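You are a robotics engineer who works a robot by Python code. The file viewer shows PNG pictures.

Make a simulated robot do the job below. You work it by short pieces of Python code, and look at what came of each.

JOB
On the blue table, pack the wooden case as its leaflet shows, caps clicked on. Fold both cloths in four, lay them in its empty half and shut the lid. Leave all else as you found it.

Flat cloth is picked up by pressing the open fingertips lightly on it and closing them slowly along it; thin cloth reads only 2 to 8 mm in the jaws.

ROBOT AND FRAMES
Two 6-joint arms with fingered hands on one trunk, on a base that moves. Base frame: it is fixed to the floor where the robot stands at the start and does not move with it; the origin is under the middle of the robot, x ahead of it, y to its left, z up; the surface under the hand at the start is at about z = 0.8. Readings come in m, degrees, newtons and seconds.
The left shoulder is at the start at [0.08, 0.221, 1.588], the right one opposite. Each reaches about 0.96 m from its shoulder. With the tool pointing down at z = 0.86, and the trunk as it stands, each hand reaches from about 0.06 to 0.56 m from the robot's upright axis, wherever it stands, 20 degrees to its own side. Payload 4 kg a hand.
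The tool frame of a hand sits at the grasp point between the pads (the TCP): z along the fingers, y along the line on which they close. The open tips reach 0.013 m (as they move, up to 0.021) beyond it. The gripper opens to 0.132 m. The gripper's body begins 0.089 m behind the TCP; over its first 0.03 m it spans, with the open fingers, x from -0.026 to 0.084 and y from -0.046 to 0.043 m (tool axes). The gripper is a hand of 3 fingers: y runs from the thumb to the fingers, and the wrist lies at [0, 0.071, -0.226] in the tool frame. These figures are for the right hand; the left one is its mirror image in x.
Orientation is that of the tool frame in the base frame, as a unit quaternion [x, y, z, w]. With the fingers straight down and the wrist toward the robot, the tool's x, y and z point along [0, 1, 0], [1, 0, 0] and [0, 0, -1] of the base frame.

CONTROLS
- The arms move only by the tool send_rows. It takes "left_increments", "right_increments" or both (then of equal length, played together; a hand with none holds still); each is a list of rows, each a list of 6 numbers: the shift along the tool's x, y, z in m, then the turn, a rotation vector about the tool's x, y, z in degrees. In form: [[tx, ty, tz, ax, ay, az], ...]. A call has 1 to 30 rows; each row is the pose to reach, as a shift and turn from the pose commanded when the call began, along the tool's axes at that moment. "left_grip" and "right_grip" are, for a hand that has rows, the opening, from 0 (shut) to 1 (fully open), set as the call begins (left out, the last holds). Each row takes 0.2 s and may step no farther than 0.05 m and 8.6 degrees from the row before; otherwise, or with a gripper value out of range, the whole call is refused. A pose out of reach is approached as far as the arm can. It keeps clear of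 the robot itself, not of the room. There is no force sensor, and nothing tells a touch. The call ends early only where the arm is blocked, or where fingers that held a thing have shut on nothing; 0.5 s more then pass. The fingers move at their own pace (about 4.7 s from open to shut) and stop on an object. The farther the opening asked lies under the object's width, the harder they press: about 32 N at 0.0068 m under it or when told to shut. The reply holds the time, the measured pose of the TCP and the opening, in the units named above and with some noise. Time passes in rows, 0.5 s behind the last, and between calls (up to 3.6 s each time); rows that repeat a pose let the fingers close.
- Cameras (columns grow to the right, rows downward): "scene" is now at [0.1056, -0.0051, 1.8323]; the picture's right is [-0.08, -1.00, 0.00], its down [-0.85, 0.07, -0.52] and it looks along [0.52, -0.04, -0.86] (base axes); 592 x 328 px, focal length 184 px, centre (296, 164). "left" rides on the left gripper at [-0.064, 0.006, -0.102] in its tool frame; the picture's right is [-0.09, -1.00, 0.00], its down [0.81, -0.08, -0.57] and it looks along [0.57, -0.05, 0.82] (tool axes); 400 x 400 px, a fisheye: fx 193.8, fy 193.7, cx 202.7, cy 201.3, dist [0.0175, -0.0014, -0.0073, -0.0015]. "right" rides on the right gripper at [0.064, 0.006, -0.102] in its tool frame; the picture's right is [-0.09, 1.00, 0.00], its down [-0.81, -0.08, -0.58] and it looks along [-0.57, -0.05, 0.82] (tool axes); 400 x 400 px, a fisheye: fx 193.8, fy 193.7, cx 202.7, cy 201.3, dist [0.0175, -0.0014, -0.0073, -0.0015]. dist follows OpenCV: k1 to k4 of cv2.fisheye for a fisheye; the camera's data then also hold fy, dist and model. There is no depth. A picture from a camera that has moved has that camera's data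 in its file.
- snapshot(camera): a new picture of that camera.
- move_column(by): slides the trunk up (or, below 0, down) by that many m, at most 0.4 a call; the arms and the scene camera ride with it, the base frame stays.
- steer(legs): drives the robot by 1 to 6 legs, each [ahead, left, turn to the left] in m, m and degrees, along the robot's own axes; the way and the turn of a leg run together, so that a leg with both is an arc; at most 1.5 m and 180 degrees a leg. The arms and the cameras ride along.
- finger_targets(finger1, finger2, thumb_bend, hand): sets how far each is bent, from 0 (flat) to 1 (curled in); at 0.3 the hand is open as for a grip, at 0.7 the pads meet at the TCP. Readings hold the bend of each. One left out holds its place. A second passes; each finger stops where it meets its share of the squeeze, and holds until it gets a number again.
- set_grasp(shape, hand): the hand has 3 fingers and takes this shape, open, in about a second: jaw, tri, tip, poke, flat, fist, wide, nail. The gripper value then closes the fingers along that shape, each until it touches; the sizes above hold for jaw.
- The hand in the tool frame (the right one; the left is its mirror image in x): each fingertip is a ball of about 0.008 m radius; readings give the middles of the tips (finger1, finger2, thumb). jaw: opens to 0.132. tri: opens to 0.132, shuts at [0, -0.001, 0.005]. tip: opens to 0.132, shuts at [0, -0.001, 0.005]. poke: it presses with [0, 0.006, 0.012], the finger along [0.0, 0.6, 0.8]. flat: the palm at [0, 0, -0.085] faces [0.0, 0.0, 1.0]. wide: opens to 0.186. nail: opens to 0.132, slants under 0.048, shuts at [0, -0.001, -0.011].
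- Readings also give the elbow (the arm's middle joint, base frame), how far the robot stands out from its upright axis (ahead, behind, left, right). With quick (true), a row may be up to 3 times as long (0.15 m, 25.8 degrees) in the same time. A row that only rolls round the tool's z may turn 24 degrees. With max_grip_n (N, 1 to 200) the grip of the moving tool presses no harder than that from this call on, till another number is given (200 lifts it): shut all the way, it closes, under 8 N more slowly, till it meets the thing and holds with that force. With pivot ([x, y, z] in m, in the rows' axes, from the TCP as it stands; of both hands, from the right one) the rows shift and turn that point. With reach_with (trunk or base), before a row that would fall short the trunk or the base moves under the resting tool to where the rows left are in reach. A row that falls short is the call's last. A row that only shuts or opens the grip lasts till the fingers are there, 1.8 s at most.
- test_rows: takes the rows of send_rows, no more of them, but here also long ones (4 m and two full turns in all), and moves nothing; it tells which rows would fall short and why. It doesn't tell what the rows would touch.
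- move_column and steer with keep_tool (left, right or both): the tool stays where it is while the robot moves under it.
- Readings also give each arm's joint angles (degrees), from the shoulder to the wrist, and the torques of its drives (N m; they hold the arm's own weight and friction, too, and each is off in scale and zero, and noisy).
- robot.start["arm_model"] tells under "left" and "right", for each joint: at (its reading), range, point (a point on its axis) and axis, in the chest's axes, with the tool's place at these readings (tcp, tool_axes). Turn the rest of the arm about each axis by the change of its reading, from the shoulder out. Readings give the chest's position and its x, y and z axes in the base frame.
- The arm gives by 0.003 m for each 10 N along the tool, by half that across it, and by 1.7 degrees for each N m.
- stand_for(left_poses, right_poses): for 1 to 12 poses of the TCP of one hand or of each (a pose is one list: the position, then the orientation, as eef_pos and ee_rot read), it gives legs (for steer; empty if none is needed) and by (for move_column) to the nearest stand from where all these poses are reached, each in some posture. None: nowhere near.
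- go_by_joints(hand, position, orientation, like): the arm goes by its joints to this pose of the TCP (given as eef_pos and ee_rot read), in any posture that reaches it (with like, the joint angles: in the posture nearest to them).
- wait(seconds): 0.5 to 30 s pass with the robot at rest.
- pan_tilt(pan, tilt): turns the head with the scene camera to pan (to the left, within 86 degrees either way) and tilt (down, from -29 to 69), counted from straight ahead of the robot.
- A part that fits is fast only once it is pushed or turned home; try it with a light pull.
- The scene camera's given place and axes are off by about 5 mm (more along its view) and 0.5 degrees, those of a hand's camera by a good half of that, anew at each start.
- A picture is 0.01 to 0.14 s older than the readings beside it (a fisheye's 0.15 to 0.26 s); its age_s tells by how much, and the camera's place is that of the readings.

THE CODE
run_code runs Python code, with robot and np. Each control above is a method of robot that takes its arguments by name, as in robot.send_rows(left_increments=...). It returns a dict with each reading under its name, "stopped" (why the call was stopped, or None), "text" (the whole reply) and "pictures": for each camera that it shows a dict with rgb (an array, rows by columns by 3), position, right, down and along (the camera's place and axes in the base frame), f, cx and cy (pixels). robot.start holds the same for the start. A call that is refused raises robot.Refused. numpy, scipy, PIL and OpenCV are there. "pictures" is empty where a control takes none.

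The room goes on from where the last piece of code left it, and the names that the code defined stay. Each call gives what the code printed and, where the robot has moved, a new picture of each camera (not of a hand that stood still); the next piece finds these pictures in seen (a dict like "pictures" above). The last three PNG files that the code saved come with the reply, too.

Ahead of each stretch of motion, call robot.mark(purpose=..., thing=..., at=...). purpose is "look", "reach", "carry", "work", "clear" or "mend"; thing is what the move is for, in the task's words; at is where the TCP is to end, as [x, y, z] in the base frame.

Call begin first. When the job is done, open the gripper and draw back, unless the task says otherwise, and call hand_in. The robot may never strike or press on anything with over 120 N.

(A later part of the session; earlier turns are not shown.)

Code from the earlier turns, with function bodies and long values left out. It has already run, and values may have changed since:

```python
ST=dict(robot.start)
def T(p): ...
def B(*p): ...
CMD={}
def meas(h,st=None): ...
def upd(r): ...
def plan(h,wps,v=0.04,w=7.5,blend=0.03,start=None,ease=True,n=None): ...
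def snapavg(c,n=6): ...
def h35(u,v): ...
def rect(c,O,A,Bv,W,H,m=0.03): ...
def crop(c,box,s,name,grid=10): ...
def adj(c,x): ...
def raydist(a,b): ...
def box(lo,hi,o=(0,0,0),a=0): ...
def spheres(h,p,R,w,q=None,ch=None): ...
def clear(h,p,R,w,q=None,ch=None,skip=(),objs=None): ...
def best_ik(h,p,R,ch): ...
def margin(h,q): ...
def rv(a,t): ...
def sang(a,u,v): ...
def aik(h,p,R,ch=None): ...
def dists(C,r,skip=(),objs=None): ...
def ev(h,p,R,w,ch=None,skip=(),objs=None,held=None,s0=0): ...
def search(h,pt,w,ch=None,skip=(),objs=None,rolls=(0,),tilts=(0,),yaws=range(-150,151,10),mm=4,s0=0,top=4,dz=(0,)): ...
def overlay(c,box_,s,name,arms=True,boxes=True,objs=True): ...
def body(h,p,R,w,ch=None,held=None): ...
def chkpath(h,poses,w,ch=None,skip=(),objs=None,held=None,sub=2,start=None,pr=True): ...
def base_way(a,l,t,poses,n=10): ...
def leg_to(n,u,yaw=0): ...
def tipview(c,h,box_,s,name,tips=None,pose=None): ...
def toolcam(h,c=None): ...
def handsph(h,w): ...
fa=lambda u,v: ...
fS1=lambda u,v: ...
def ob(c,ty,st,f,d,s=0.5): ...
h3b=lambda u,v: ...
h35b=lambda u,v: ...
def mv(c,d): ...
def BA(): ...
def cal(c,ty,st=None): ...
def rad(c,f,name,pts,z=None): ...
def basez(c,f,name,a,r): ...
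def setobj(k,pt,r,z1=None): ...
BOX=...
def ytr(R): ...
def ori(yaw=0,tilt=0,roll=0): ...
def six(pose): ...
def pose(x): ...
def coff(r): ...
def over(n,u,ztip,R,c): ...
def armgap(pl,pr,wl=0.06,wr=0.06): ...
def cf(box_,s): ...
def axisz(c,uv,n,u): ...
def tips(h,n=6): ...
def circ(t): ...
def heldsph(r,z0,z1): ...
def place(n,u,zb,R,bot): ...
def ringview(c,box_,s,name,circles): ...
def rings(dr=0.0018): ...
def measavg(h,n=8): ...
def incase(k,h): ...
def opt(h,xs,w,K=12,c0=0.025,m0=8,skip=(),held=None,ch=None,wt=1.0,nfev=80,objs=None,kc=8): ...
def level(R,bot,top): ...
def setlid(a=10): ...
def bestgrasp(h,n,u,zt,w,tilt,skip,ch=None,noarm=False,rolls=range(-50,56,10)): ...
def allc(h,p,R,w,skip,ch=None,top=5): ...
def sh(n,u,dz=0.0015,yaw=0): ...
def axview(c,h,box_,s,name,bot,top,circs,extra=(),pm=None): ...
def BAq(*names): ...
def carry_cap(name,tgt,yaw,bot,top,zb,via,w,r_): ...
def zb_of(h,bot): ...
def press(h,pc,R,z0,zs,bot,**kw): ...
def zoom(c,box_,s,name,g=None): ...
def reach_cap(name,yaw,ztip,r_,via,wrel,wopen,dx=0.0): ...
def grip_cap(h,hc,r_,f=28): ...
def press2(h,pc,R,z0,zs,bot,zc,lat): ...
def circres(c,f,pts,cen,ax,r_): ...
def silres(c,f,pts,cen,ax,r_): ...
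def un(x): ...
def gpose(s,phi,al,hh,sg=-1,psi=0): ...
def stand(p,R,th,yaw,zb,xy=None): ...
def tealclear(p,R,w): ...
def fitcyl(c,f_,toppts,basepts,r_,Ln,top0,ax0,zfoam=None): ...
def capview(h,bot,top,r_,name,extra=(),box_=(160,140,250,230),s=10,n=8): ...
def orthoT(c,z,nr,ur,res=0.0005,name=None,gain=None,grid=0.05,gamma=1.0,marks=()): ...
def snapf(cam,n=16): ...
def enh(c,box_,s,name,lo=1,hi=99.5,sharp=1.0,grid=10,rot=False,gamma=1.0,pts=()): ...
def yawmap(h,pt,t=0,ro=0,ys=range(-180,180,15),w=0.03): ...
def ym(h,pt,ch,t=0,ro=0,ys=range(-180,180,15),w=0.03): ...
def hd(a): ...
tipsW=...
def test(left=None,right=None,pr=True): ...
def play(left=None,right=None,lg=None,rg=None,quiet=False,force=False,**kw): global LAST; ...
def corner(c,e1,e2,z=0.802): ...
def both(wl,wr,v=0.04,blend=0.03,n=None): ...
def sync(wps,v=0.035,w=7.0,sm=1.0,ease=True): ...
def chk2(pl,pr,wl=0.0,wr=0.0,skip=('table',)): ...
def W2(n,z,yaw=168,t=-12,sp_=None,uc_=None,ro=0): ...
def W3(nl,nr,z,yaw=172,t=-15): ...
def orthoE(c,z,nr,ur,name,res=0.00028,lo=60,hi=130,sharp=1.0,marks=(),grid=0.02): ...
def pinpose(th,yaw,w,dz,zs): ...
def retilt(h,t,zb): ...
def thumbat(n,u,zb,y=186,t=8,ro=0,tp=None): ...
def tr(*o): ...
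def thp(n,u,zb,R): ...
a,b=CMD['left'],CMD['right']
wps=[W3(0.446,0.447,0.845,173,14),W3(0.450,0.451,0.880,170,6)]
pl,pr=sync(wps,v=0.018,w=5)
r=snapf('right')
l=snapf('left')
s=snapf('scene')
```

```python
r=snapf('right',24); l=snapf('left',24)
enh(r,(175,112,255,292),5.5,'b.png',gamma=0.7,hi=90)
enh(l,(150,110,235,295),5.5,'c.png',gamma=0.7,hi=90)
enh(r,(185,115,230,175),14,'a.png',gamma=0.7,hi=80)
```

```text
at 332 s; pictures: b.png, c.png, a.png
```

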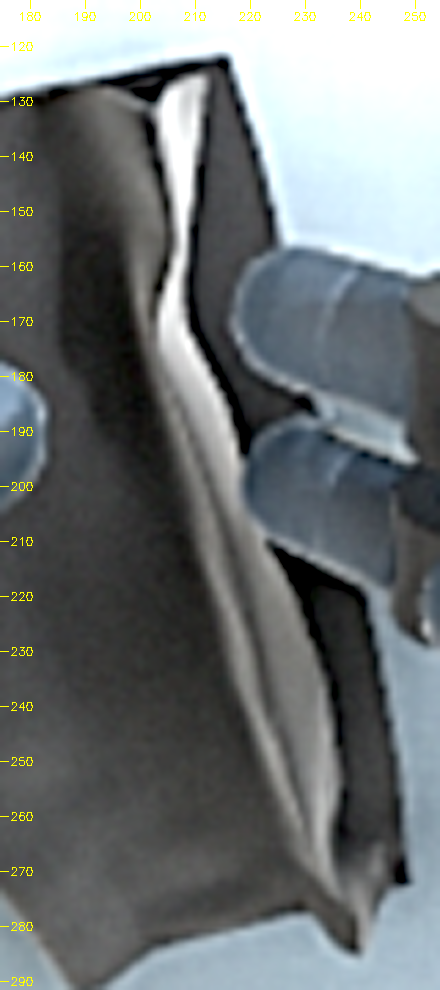

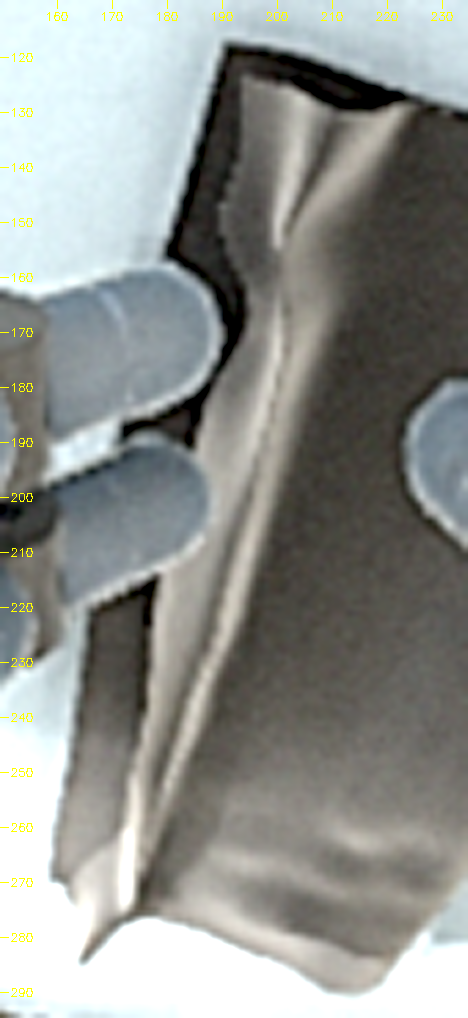

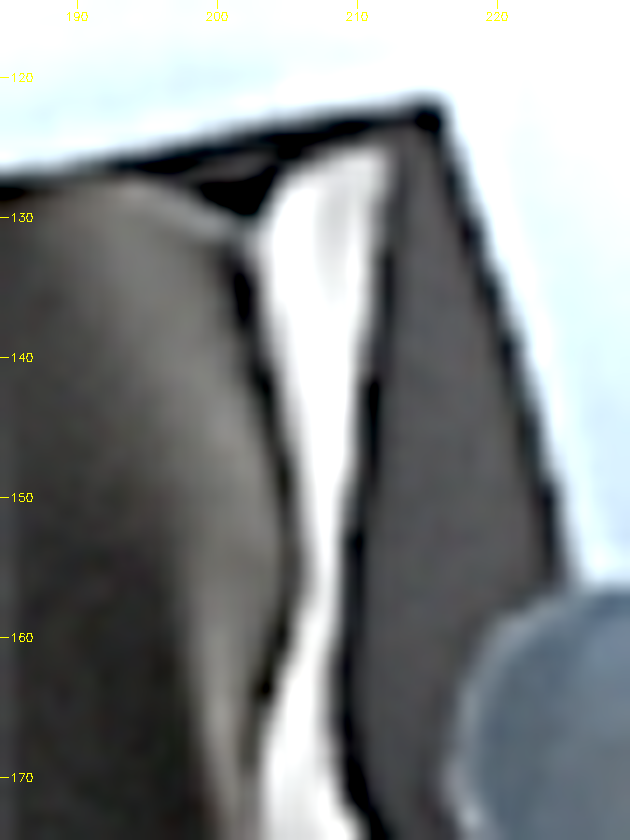

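```python
uc=0.6475; sp=0.145
wps=[([0.448,0.72,0.84,-176,0,0],[0.4475,0.575,0.842,176,0,0]),([0.448,0.72,0.8123,-176,-0.5,0],[0.4475,0.575,0.8143,176,-0.5,0])]
pl,pr=sync(wps,v=0.013,w=4,sm=0.8)
if chk2(pl,pr,0.03,0.03):
    robot.mark(purpose='reach',thing='dark cloth (smooth the hem)',at=[float(x) for x in pr[-1][0]])
    play(pl,pr,lg=0.228,rg=0.228)
    for h in('left','right'): print([T(q).round(4) for q in tipsW(h)],ST[h+'_bend'])
    r=snapf('right'); l=snapf('left')
    enh(r,(120,90,300,310),4,'b.png',gamma=0.7,hi=95)
    enh(l,(110,90,290,310),4,'c.png',gamma=0.7,hi=95)
```

```text
left 8 rows: m36/195 m37/196 m39/197 m41/199 m42/200 m42/201 m43/201 m43/201
right 8 rows: m38/129 m40/132 m41/133 m43/130 m45/125 m46/118 m47/112 m47/110
gap 0.037 dist [194, 181, 167, 154, 146, 145, 145, 145]
left T [0.4478 0.7195 0.8152] err [-0.0002 -0.0005  0.0029] ang 0.3 w 0.0307 q [-38.9, -22.9, 0.0, 98.4, -35.7, -49.2, -119.5]
right T [0.4474 0.5738 0.8152] err [-0.0001 -0.0012  0.0009] ang 0.3 w 0.031 q [-46.2, -18.8, 0.0, 95.7, -37.4, -54.7, -113.9]
[array([0.4244, 0.7296, 0.8103]), array([0.4263, 0.7056, 0.8103]), array([0.4717, 0.7215, 0.8112])] [0.61, 0.61, 0.61]
[array([0.4231, 0.5635, 0.8107]), array([0.4254, 0.5878, 0.8096]), array([0.4712, 0.5724, 0.8109])] [0.61, 0.61, 0.61]
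at 334 s; pictures: scene, right, left, b.png, c.png
```

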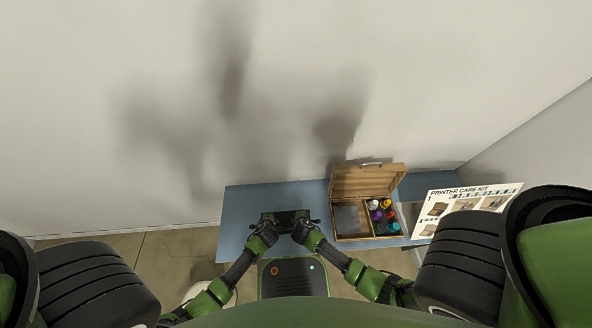

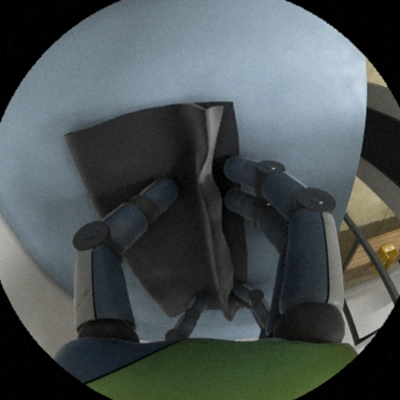

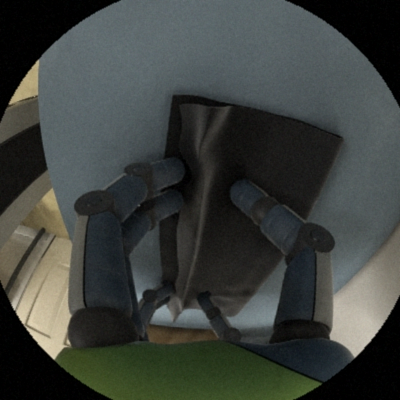

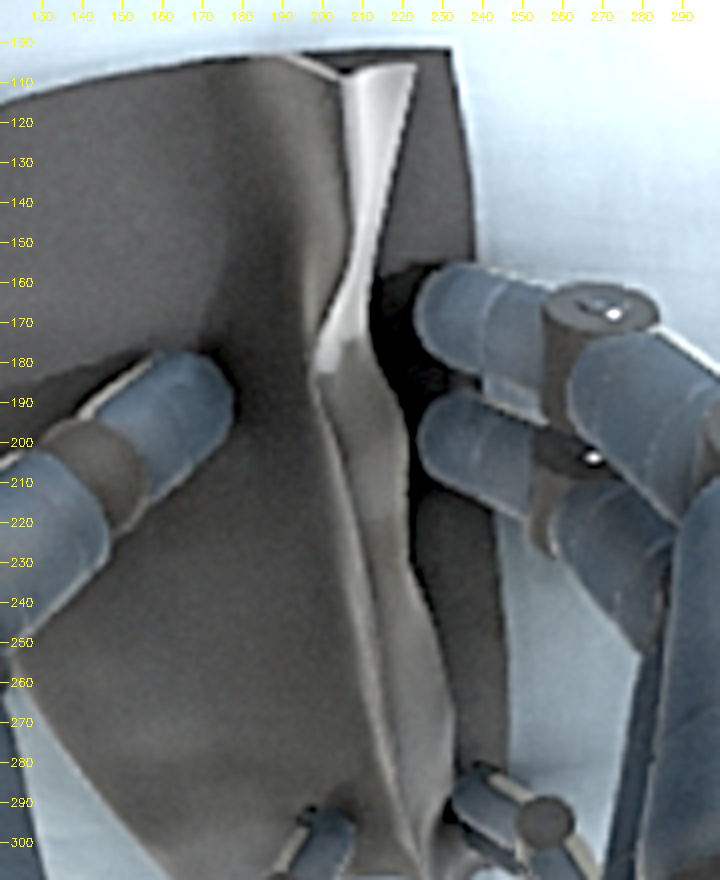

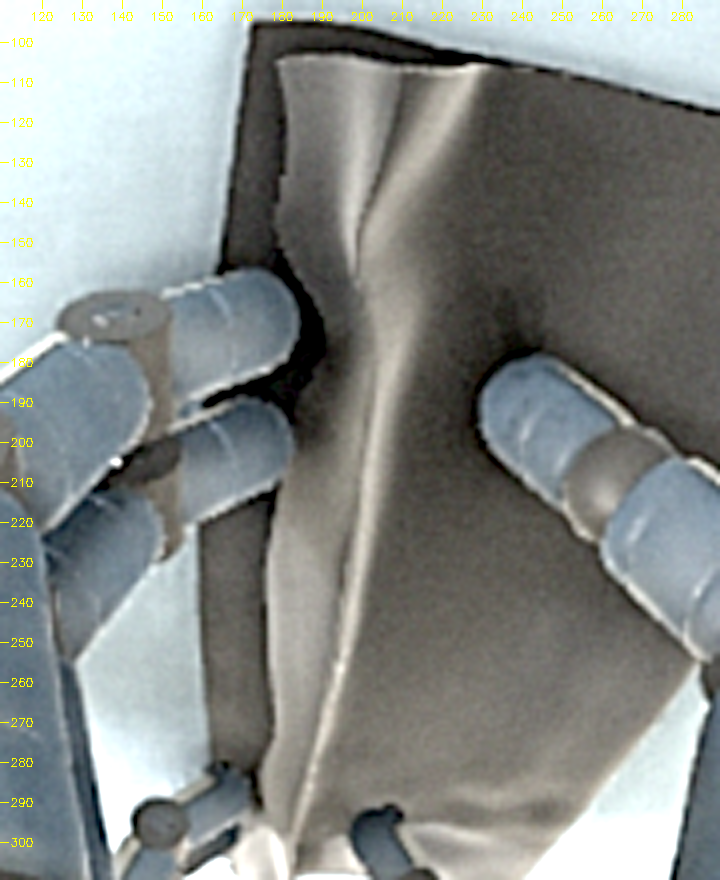

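```python
robot.mark(purpose='work',thing='dark cloth (smooth the hem)',at=[float(x) for x in CMD['right'][0]])
upd(robot.finger_targets(thumb_bend=0.52,hand='right'))
upd(robot.finger_targets(thumb_bend=0.53,hand='left'))
for h in('left','right'): print([T(q).round(4) for q in tipsW(h)],ST[h+'_bend'])
r=snapf('right'); l=snapf('left')
enh(r,(50,90,300,330),3.4,'b.png',gamma=0.7,hi=95)
enh(l,(110,80,360,330),3.4,'c.png',gamma=0.7,hi=95)
```

```text
[array([0.4244, 0.7295, 0.8106]), array([0.4263, 0.7056, 0.8106]), array([0.4833, 0.7224, 0.8116])] [0.61, 0.61, 0.53]
[array([0.423 , 0.5633, 0.8099]), array([0.4251, 0.5877, 0.8102]), array([0.4844, 0.5719, 0.812 ])] [0.61, 0.62, 0.52]
at 336 s; pictures: scene, right, left, b.png, c.png
```

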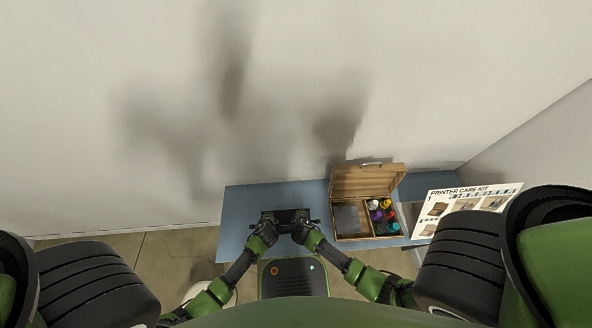

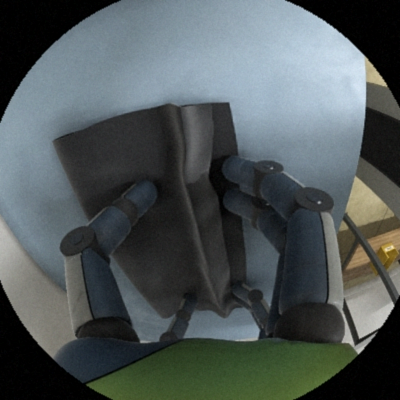

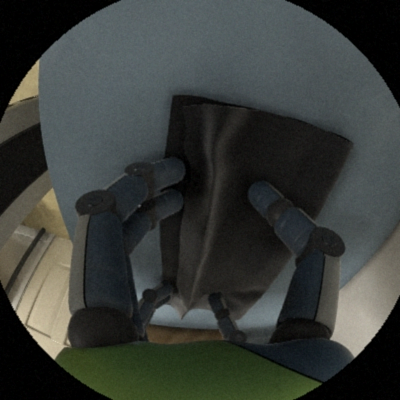

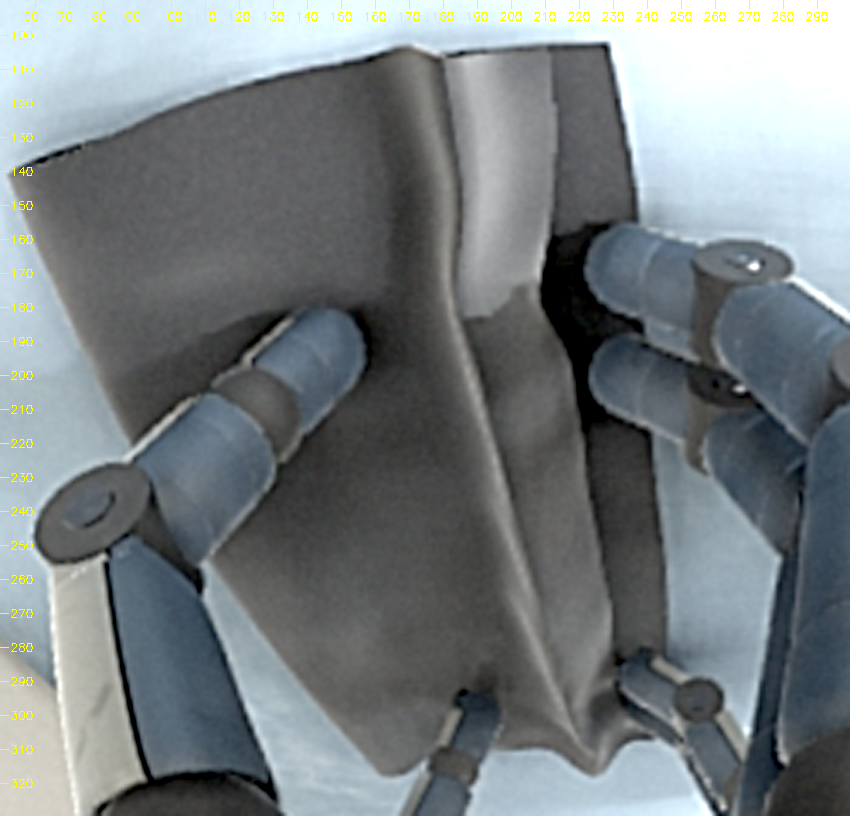

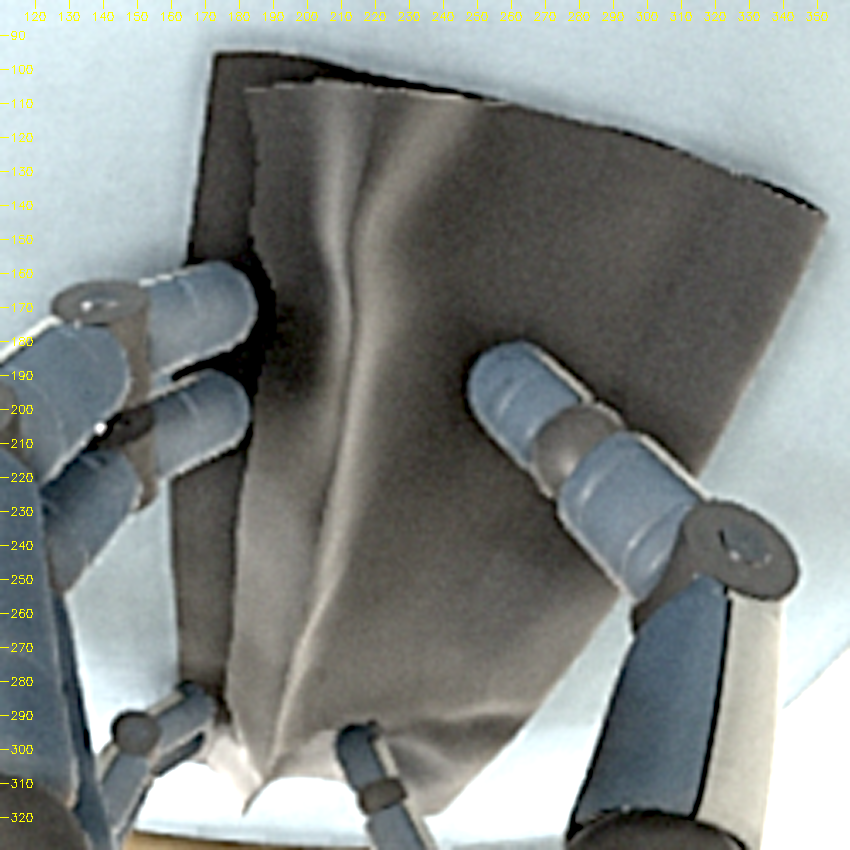

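```python
robot.mark(purpose='clear',thing='dark cloth',at=[float(x) for x in B(0.448,0.575,0.84)])
up=[(CMD[h][0]+np.array([0,0,dz]),CMD[h][1]) for h in('left','right') for dz in(0.008,0.026)]
wpsL=[(B(0.435,0.79,0.90),ori(-160,0)),(B(0.40,0.90,0.96),ori(-140,0))]
pl=plan('left',wpsL,v=0.03,start=up[1])
pr=plan('right',[(B(0.462,0.595,0.875),ori(150,0)),(B(0.479,0.640,0.87),ori(100,0)),(B(0.481,0.647,0.85),ori(91,0))],v=0.03,w=7.5,start=up[3])
n=max(len(pl),len(pr)); pl+= [pl[-1]]*(n-len(pl)); pr+=[pr[-1]]*(n-len(pr))
print(chk2(up[:2]+pl,up[2:]+pr,0.044,0.044))
```

```text
left 15 rows: m43/201 m42/201 m41/202 m36/205 m32/210 m28/216 m24/224 m21/233 m18/243 m16/252 m15/258 m15/260 m15/260 m15/260 m15/260
right 15 rows: m47/113 m46/121 m46/131 m46/140 m40/152 m34/161 m28/163 m23/166 m18/170 m14/174 m10/177 m6/182 m3/185 m2/184 m2/180
gap 0.036 dist [145, 145, 153, 170, 189, 210, 231, 253, 274, 290, 295, 290, 286, 287, 287]
True
at 336 s; pictures: scene
```

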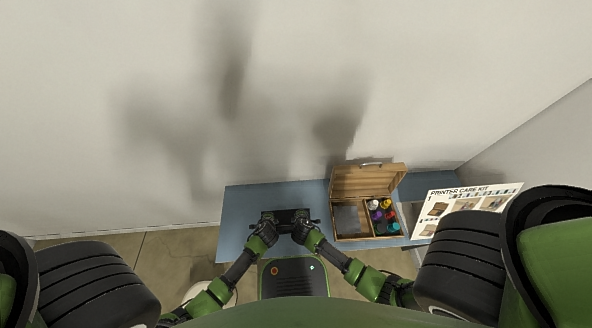

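```python
def P6(n,u,z,y,t=0,r=0): return (B(n,u,z),ori(y,t,r))
st=P6(0.481,0.647,0.8145,92)
W=[P6(0.481,0.646,0.855,98,9),P6(0.479,0.63,0.92,108,20,-2),P6(0.474,0.53,0.972,106,21,-2),P6(0.469,0.44,0.995,100,17),P6(0.467,0.31,0.992,92,2),P6(0.467,0.275,0.960,90,-4),P6(0.467,0.25,0.944,90,-7),P6(0.467,0.27,0.922,90,-6),P6(0.467,0.325,0.870,90,-4),P6(0.467,0.358,0.835,90,-2)]
Pp=plan('right',W,v=0.03,start=st)
print(chkpath('right',[st]+Pp,0.0,skip=('table',)))
print(BOX.keys() if hasattr(BOX,'keys') else BOX)
```

```text
right 26 rows: m8/159 m9/180 m9/179 m10/178 m11/171 m11/156 m10/138 m10/123 m9/111 m8/105 m8/101 m8/102 m8/106 m9/109 m11/109 m13/114 m15/117 m19/113 m23/85 m27/65 m28/65 m28/71 m27/70 m27/42 m27/22cleft m27/12cleft
(8.0, 0.0127)
dict_keys(['table', 'wall', 'rwall', 'foam', 'cfront', 'cback', 'cright', 'cleft', 'div', 'handle', 'leaf', 'lidp', 'lidr', 'lidl', 'lidt', 'lidb'])
at 336 s; pictures: none, as the robot has not moved
```

```python
play(up[:2],up[2:])
pl=plan('left',wpsL,v=0.03)
pr=plan('right',[(B(0.460,0.592,0.868),ori(150,2)),(B(0.478,0.638,0.862),ori(104,6)),(B(0.481,0.647,0.845),ori(94,4))],v=0.03,w=7.5)
n=max(len(pl),len(pr)); pl+= [pl[-1]]*(n-len(pl)); pr+=[pr[-1]]*(n-len(pr))
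if chk2(pl,pr,0.044,0.044):
    robot.mark(purpose='reach',thing='dark cloth (second fold)',at=[float(x) for x in pr[-1][0]])
    play(pl,pr,lg=0.3,rg=0.333)
    r=snapf('right'); s=snapf('scene')
    orthoT(r,0.803,(0.38,0.58),(0.49,0.81),res=0.0004,name='b.png',gamma=0.7,grid=0.02)
    orthoT(s,0.803,(0.38,0.58),(0.49,0.81),res=0.0004,name='a.png',gamma=0.7,grid=0.02)
```

```text
left T [0.4478 0.7198 0.8387] err [-0.0002 -0.0002  0.0004] ang 0.2 w 0.0462 q [-38.9, -24.1, 0.0, 103.4, -33.9, -52.4, -122.3]
right T [0.4468 0.5733 0.8385] err [-0.0007 -0.0017 -0.0018] ang 0.4 w 0.0475 q [-46.3, -20.0, 0.0, 100.7, -35.7, -57.9, -116.7]
left 13 rows: m41/202 m36/205 m32/210 m28/216 m24/224 m21/233 m18/243 m16/252 m15/258 m15/260 m15/260 m15/260 m15/260
right 13 rows: m46/130 m46/137 m41/147 m35/157 m30/160 m26/162 m22/165 m18/167 m14/169 m11/172 m9/175 m7/178 m6/179
gap 0.038 dist [154, 172, 192, 212, 234, 256, 278, 294, 299, 293, 290, 289, 289]
left T [0.3994 0.9005 0.9605] err [-0.0006  0.0005  0.0005] ang 0.4 w 0.0376 q [3.3, -39.8, 0.0, 132.2, -25.9, -61.0, -136.6]
right T [0.4811 0.6459 0.844 ] err [ 0.0001 -0.0011 -0.001 ] ang 0.3 w 0.0446 q [-47.7, 3.6, 0.0, 80.0, -26.3, -108.2, -49.4]
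at 340 s; pictures: scene, right, left, b.png, a.png
```

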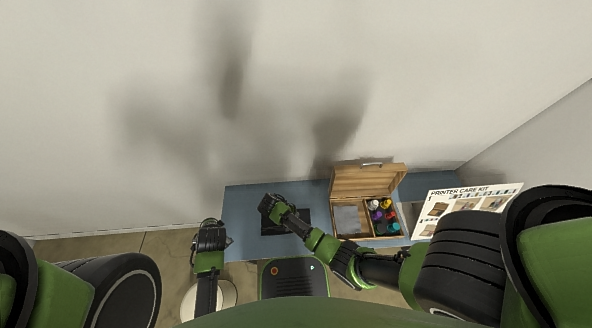

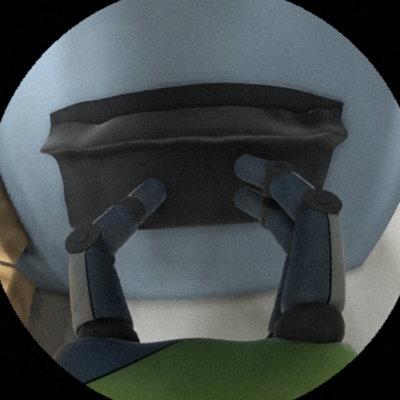

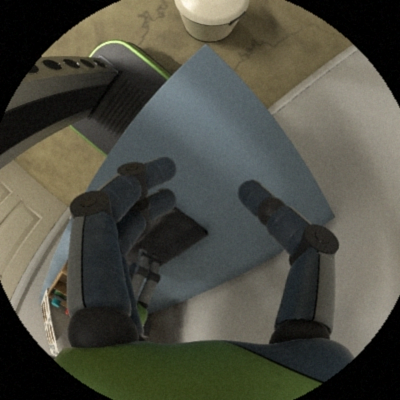

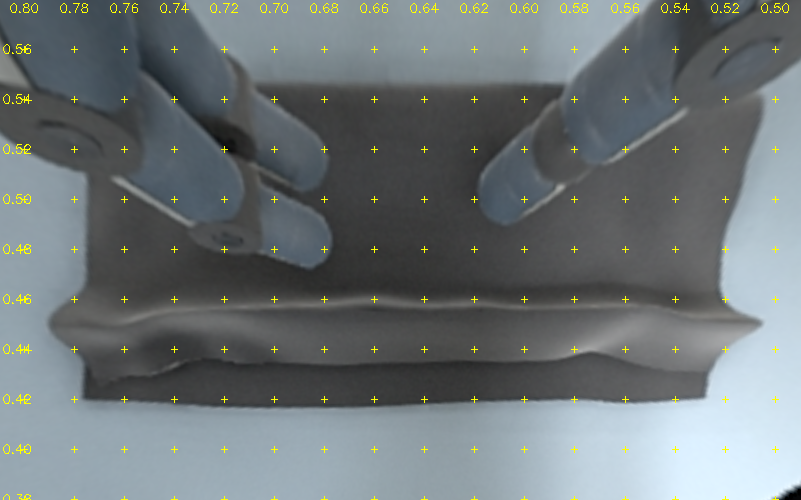

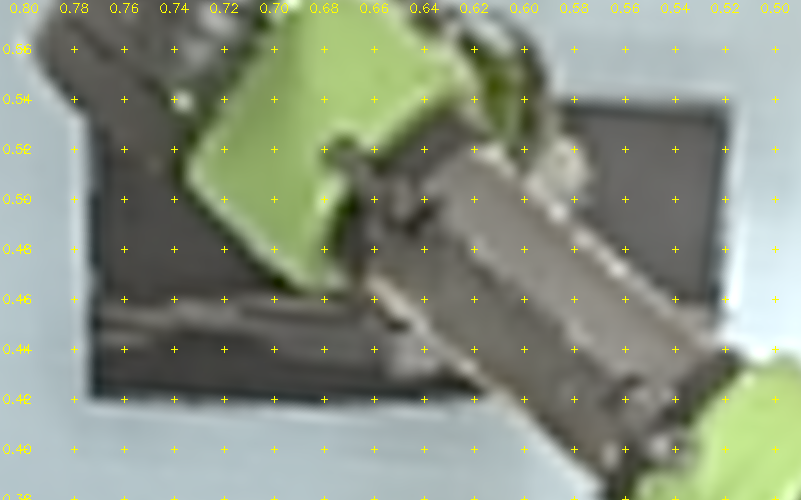

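```python
g=P6(0.482,0.649,0.8135,90.5,0.3)
P=plan('right',[P6(0.482,0.649,0.826,91,0.6),g],v=0.011,blend=0.006)
print(chkpath('right',P,0.044,skip=('table',)))
robot.mark(purpose='reach',thing='dark cloth (second fold)',at=[float(x) for x in g[0]])
play(right=P)
print([T(q).round(4) for q in tipsW('right')])
robot.mark(purpose='work',thing='dark cloth (second fold)',at=[float(x) for x in g[0]])
play(right=[g]*7,rg=0,max_grip_n=20)
print([T(q).round(4) for q in tipsW('right')],ST['right_fingertips'])
r=snapf('right'); enh(r,(20,50,380,280),2.6,'b.png',gamma=0.7,hi=97)
l=snapf('left'); enh(l,(130,190,230,290),8,'c.png',gamma=0.7,hi=97)
```

```text
right 5 rows: m6/180 m6/180 m7/178 m7/178 m8/177
(6.9, 0.1779)
right T [0.4819 0.6489 0.8154] err [-0.0001 -0.0001  0.0019] ang 0.3 w 0.0449 q [-49.0, 7.5, 0.0, 69.5, -26.1, -106.7, -42.4]
[array([0.47  , 0.6796, 0.8103]), array([0.4944, 0.6784, 0.8105]), array([0.4829, 0.6165, 0.8109])]
right T [0.4823 0.6494 0.8155] err [0.0003 0.0004 0.002 ] ang 0.3 w 0.0013 q [-48.9, 7.8, 0.0, 69.1, -26.0, -106.9, -42.5]
[array([0.4701, 0.6542, 0.8106]), array([0.4947, 0.6568, 0.8109]), array([0.4823, 0.6374, 0.8112])] [[0.0122, 0.0049, 0.005], [-0.0124, 0.0073, 0.0046], [0.0001, -0.012, 0.0042]]
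at 346 s; pictures: scene, right, b.png, c.png
```

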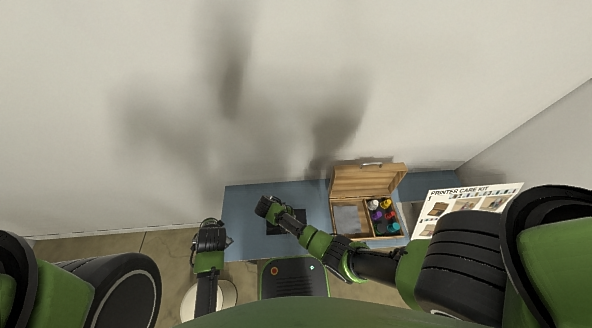

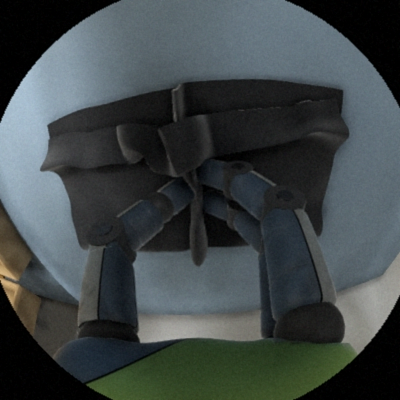

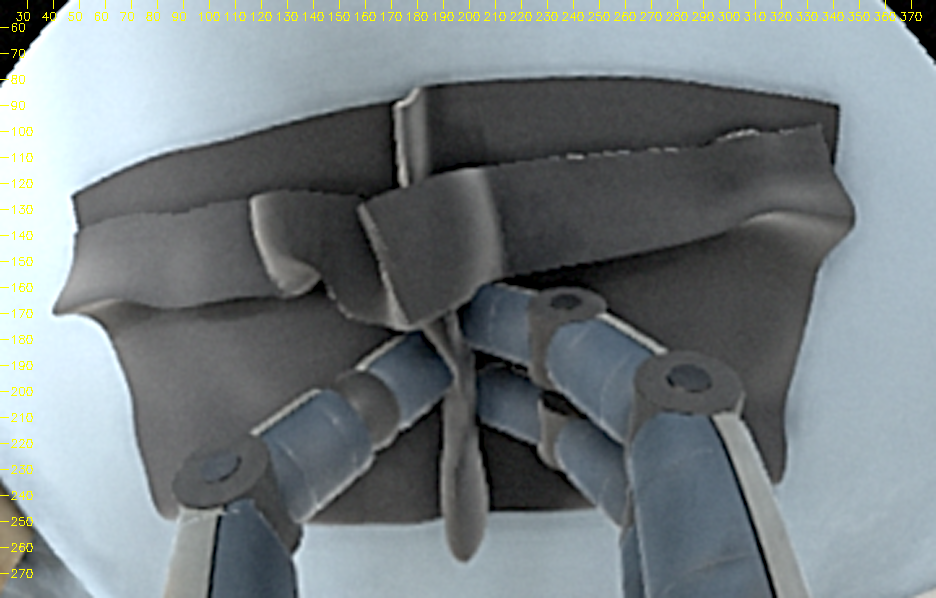

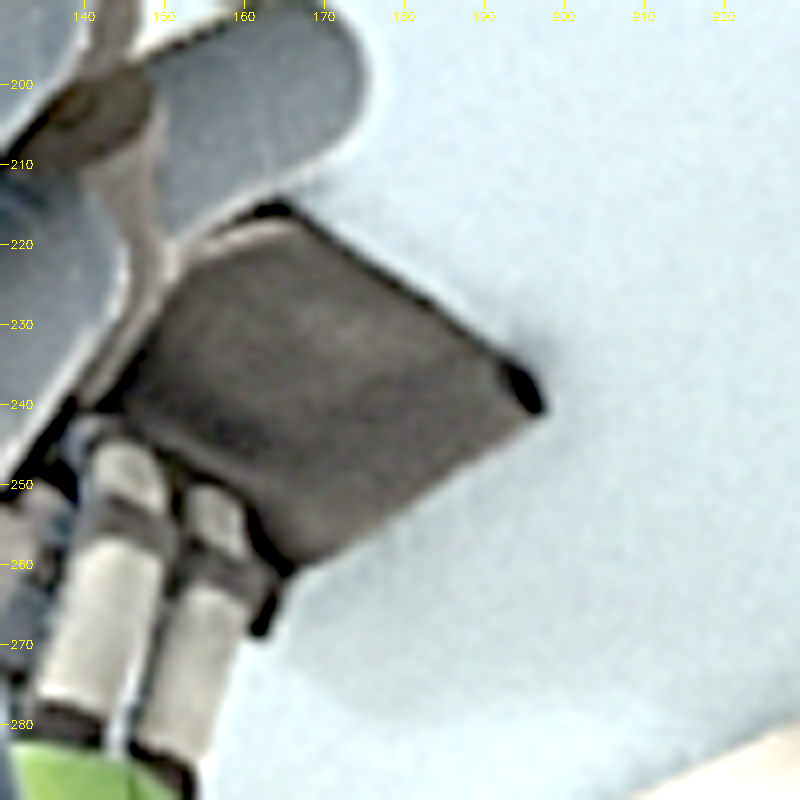

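```python
W=[P6(0.481,0.648,0.855,98,9),P6(0.479,0.63,0.92,108,20,-2),P6(0.474,0.53,0.972,106,21,-2),P6(0.469,0.47,0.992,101,18,-1)]
P=plan('right',W,v=0.025)
print(chkpath('right',P,0.0,skip=('table',)))
robot.mark(purpose='carry',thing='dark cloth',at=[float(x) for x in P[-1][0]])
play(right=P)
print(ST['right_fingertips'])
r=snapf('right'); enh(r,(110,70,300,300),4,'b.png',gamma=0.7,hi=97)
l=snapf('left'); enh(l,(110,220,230,340),7,'c.png',gamma=0.7,hi=97)
s=snapf('scene'); enh(s,(290,170,390,260),8,'a.png',gamma=0.7)
```

```text
right 13 rows: m8/179 m9/181 m10/180 m11/180 m12/165 m11/152 m10/137 m10/124 m9/113 m9/107 m8/105 m7/105 m7/106
(7.3, 0.105)
right T [0.4684 0.4684 0.9903] err [-0.0006 -0.0016 -0.0017] ang 0.2 w 0.001 q [-12.9, -17.2, 0.0, 125.9, -22.9, -107.4, -94.9]
[[0.0122, 0.0049, 0.005], [-0.0121, 0.007, 0.0053], [0.0, -0.0117, 0.0033]]
at 350 s; pictures: scene, right, b.png, c.png, a.png
```

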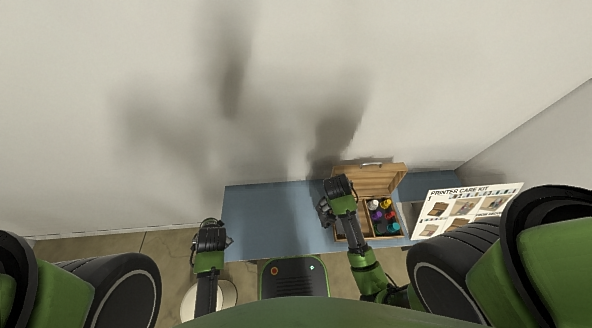

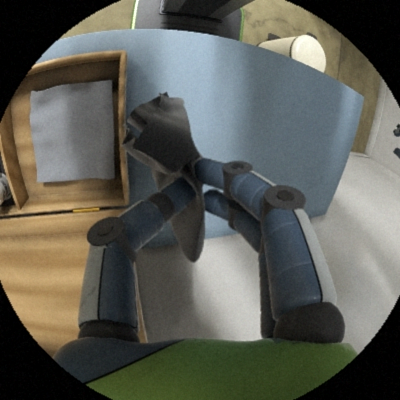

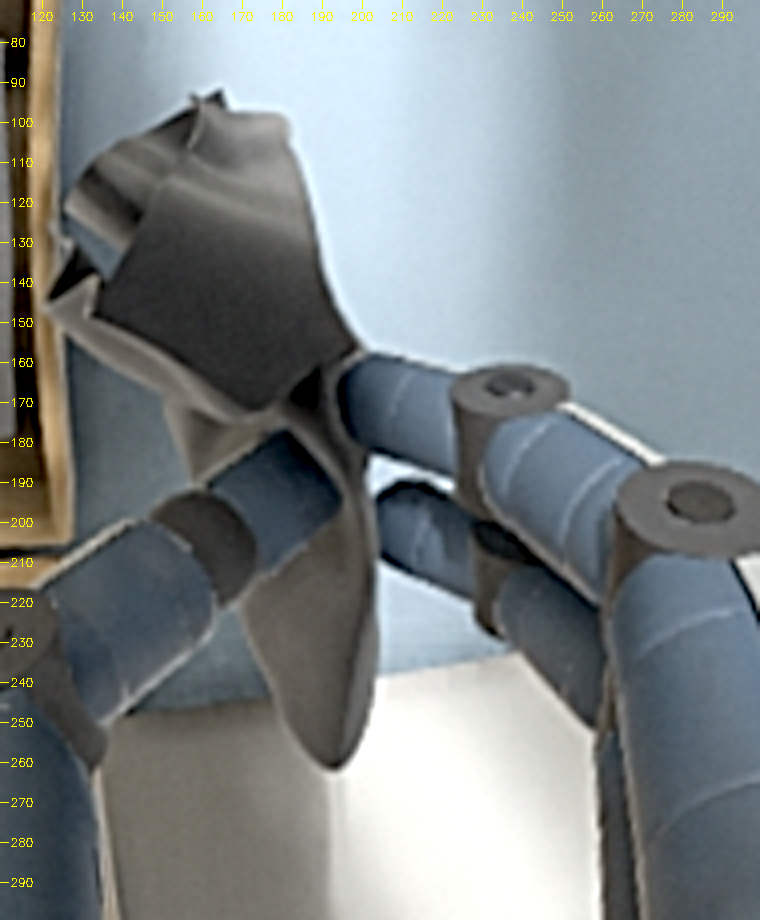

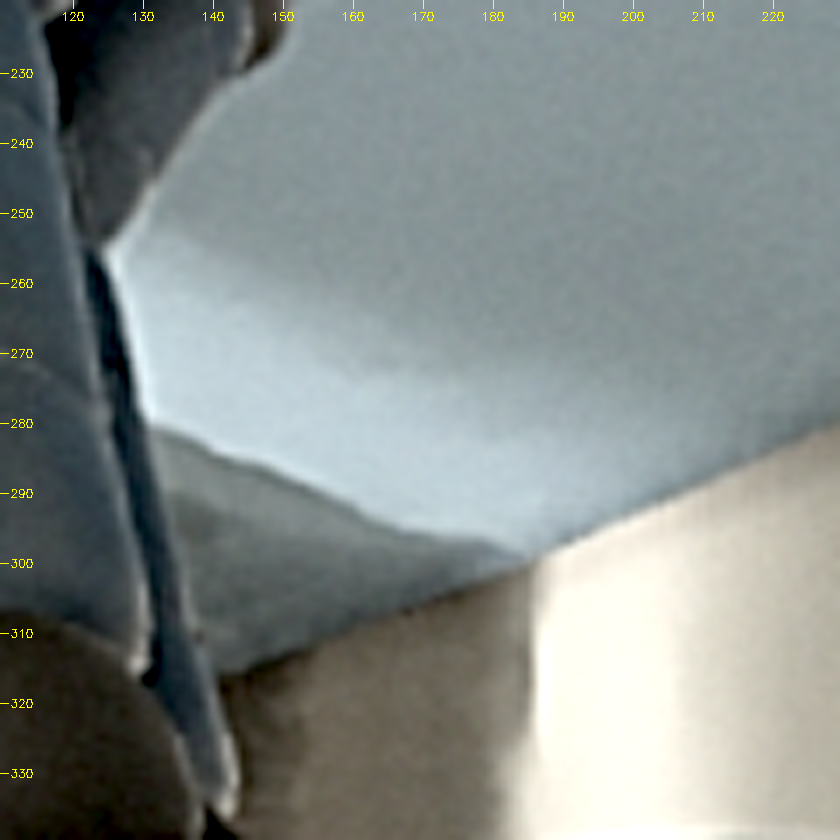

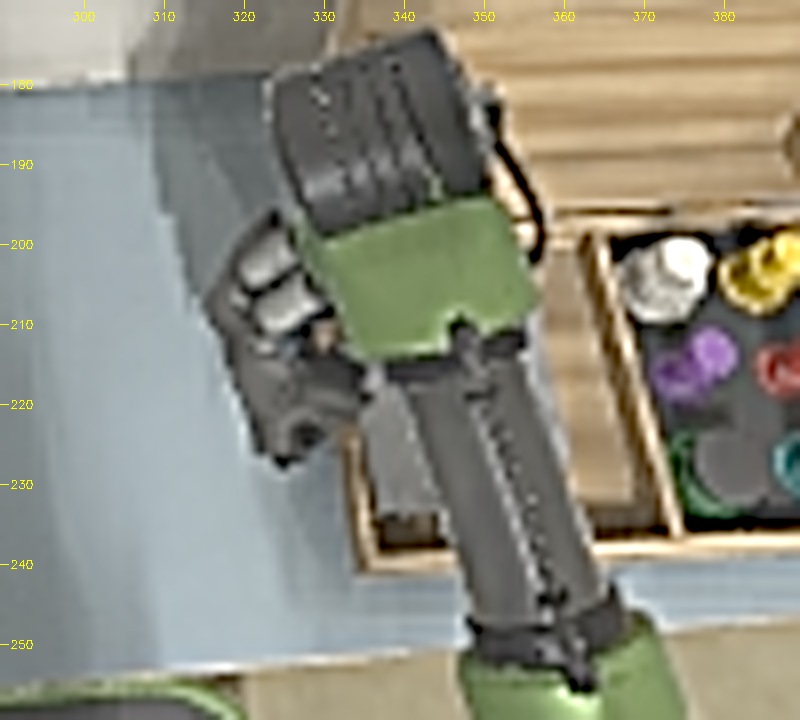

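```python
r=snapf('right',24); p,R=meas('right'); t=T(p)
pts=[B(t[0]+dn,t[1]+du,t[2]+dz) for dn,du in((-0.062,-0.012),(-0.03,-0.006),(0.06,0.011)) for dz in(0.015,-0.02,-0.05,-0.08,-0.11)]
enh(r,(110,80,230,270),5,'b.png',gamma=0.8,hi=85,pts=pts)
s=snapf('scene',32); enh(s,(308,195,345,235),20,'a.png',gamma=0.7,hi=85,pts=pts)
print(T(r['position']))
orthoT(r,0.812,(0.35,0.58),(0.21,0.43),res=0.0003,name='c.png',grid=0.02)
```

```text
[0.4085 0.433  1.0882]
at 350 s; pictures: b.png, a.png, c.png
```

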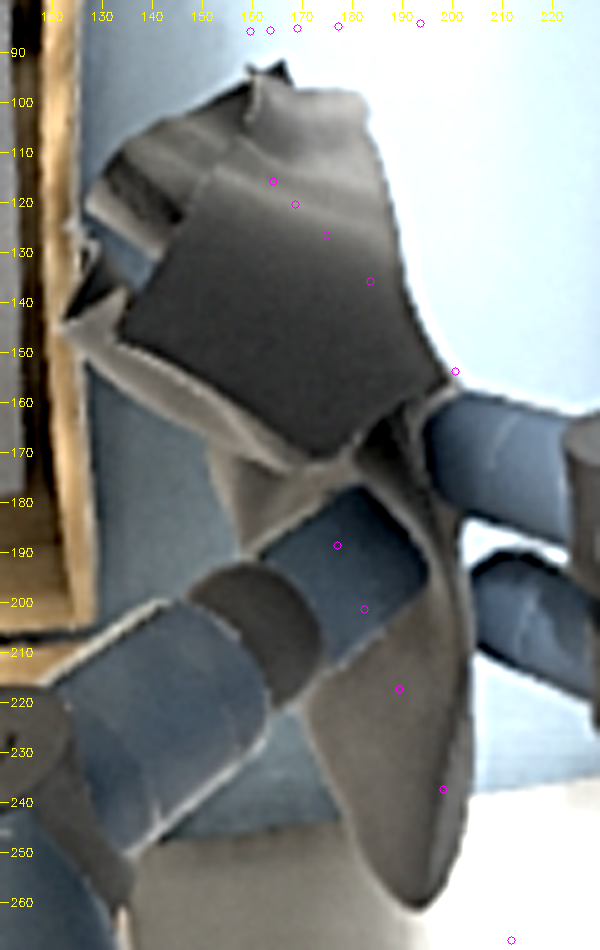

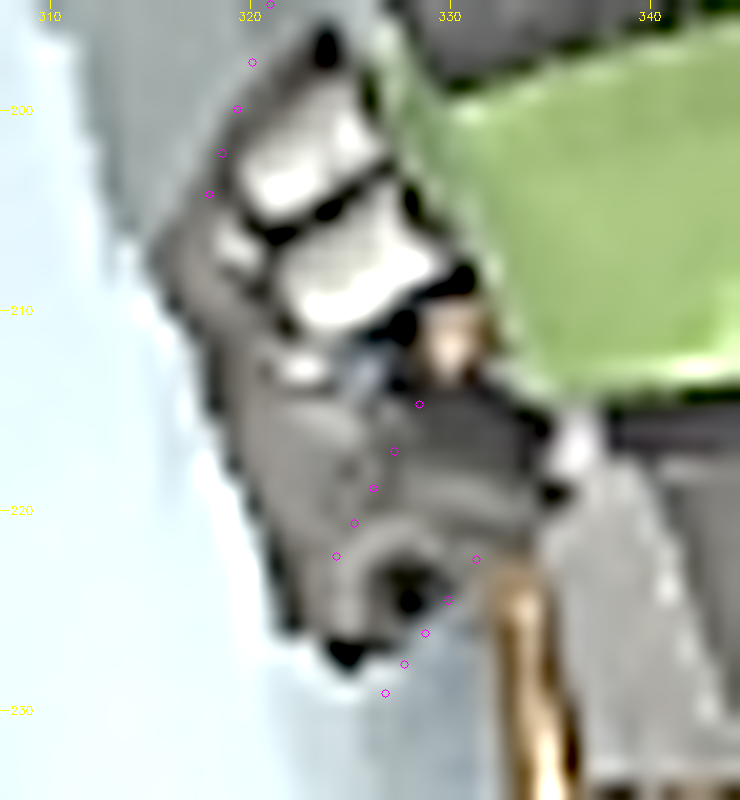

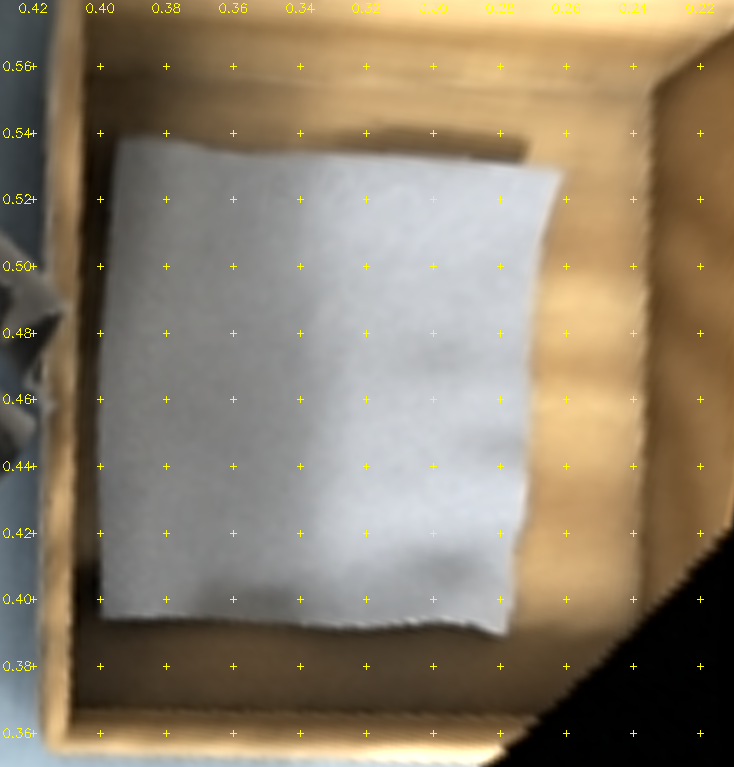

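```python
W=[P6(0.467,0.33,0.995,93,4),P6(0.466,0.28,0.975,90,-3),P6(0.466,0.256,0.950,90,-7)]
P=plan('right',W,v=0.028)
print(chkpath('right',P,0.0,skip=('table',)))
robot.mark(purpose='carry',thing='dark cloth',at=[float(x) for x in P[-1][0]])
play(right=P)
r=snapf('right'); enh(r,(110,50,330,300),3.6,'b.png',gamma=0.7,hi=97)
s=snapf('scene'); enh(s,(320,170,410,260),9,'a.png',gamma=0.7)
```

```text
right 10 rows: m7/107 m8/109 m9/109 m10/109 m12/112 m14/117 m17/117 m20/102 m24/83 m26/73
(7.4, 0.0739)
right T [0.4651 0.2544 0.9479] err [-0.0009 -0.0016 -0.0021] ang 0.4 w 0.0013 q [12.0, -18.6, 0.0, 116.4, -45.6, -86.7, -103.8]
at 353 s; pictures: scene, right, b.png, a.png
```

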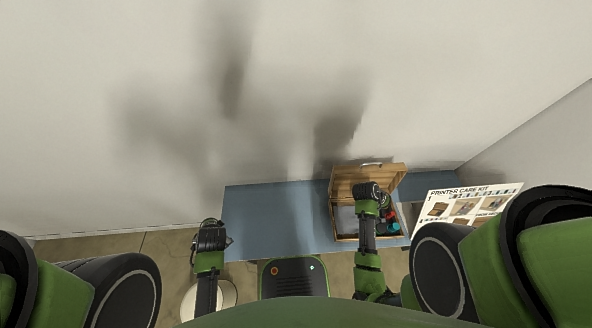

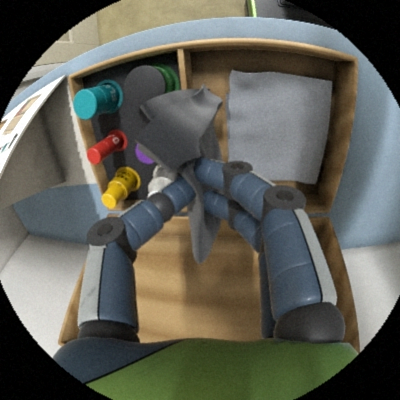

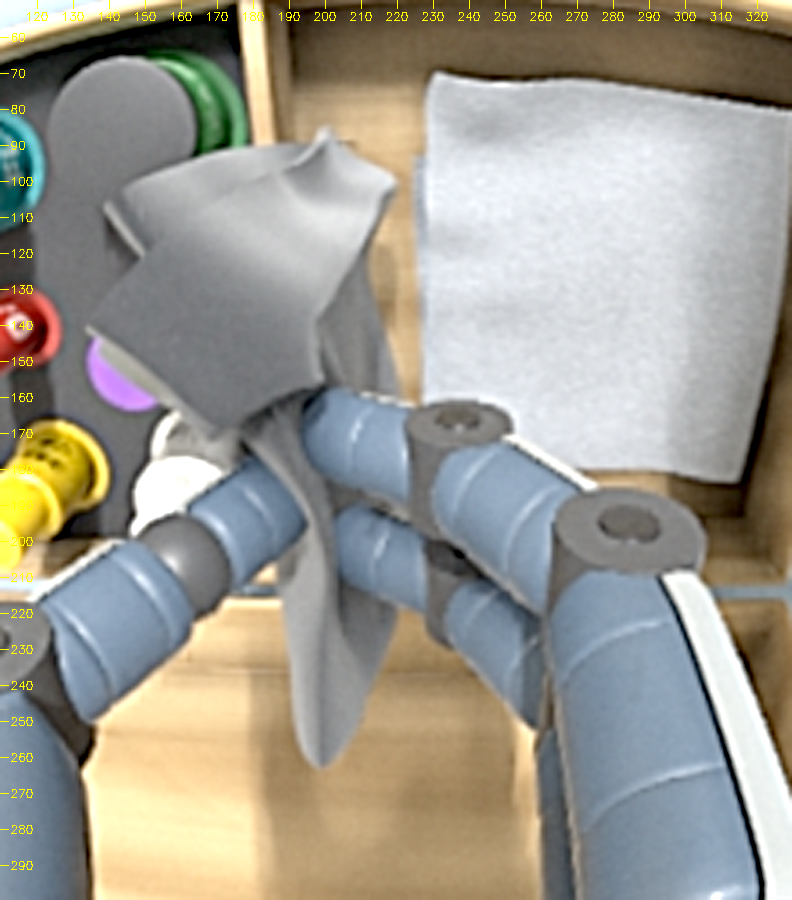

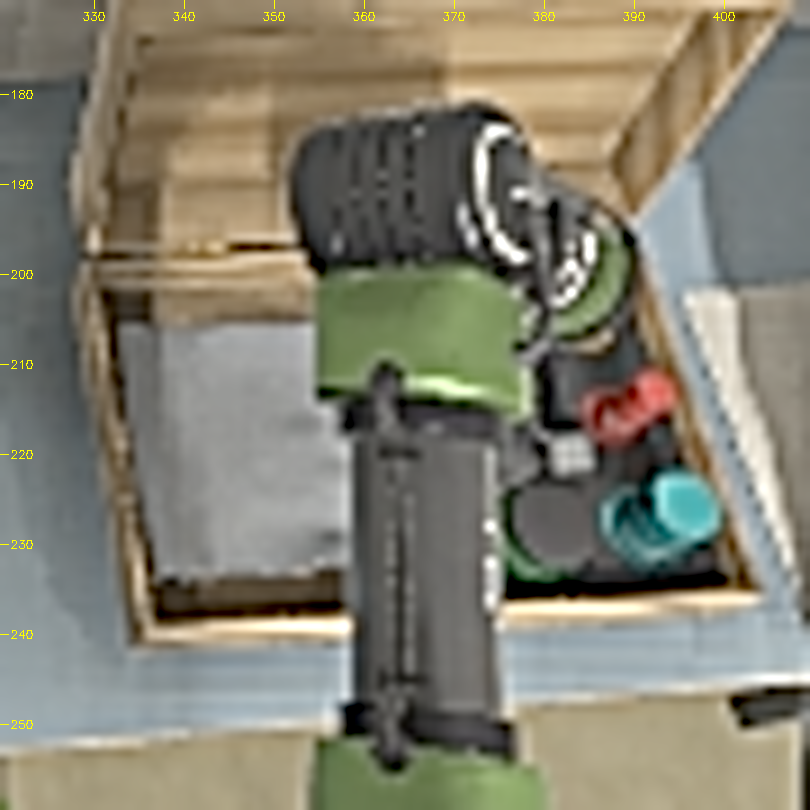

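```python
W=[P6(0.466,0.264,0.925,90,-6),P6(0.466,0.320,0.872,90,-4),P6(0.466,0.356,0.836,90,-2)]
P=plan('right',W,v=0.018)
print(chkpath('right',P,0.0,skip=('table',)))
robot.mark(purpose='carry',thing='dark cloth',at=[float(x) for x in P[-1][0]])
play(right=P)
r=snapf('right'); enh(r,(20,40,330,300),3,'b.png',gamma=0.7,hi=97)
s=snapf('scene'); enh(s,(320,170,410,260),9,'a.png',gamma=0.7)
orthoT(r,0.82,(0.35,0.58),(0.19,0.43),res=0.0003,name='c.png',grid=0.02,gamma=0.7)
```

```text
right 11 rows: m27/69 m28/64 m29/65 m28/68 m28/69 m28/72 m27/62 m27/47 m27/31 m27/20cleft m27/15cleft
(27.7, 0.015)
right T [0.4653 0.3547 0.834 ] err [-0.0007 -0.0013 -0.002 ] ang 0.2 w 0.0013 q [-6.1, -17.1, 0.0, 97.3, -41.7, -86.9, -78.9]
at 357 s; pictures: scene, right, b.png, a.png, c.png
```

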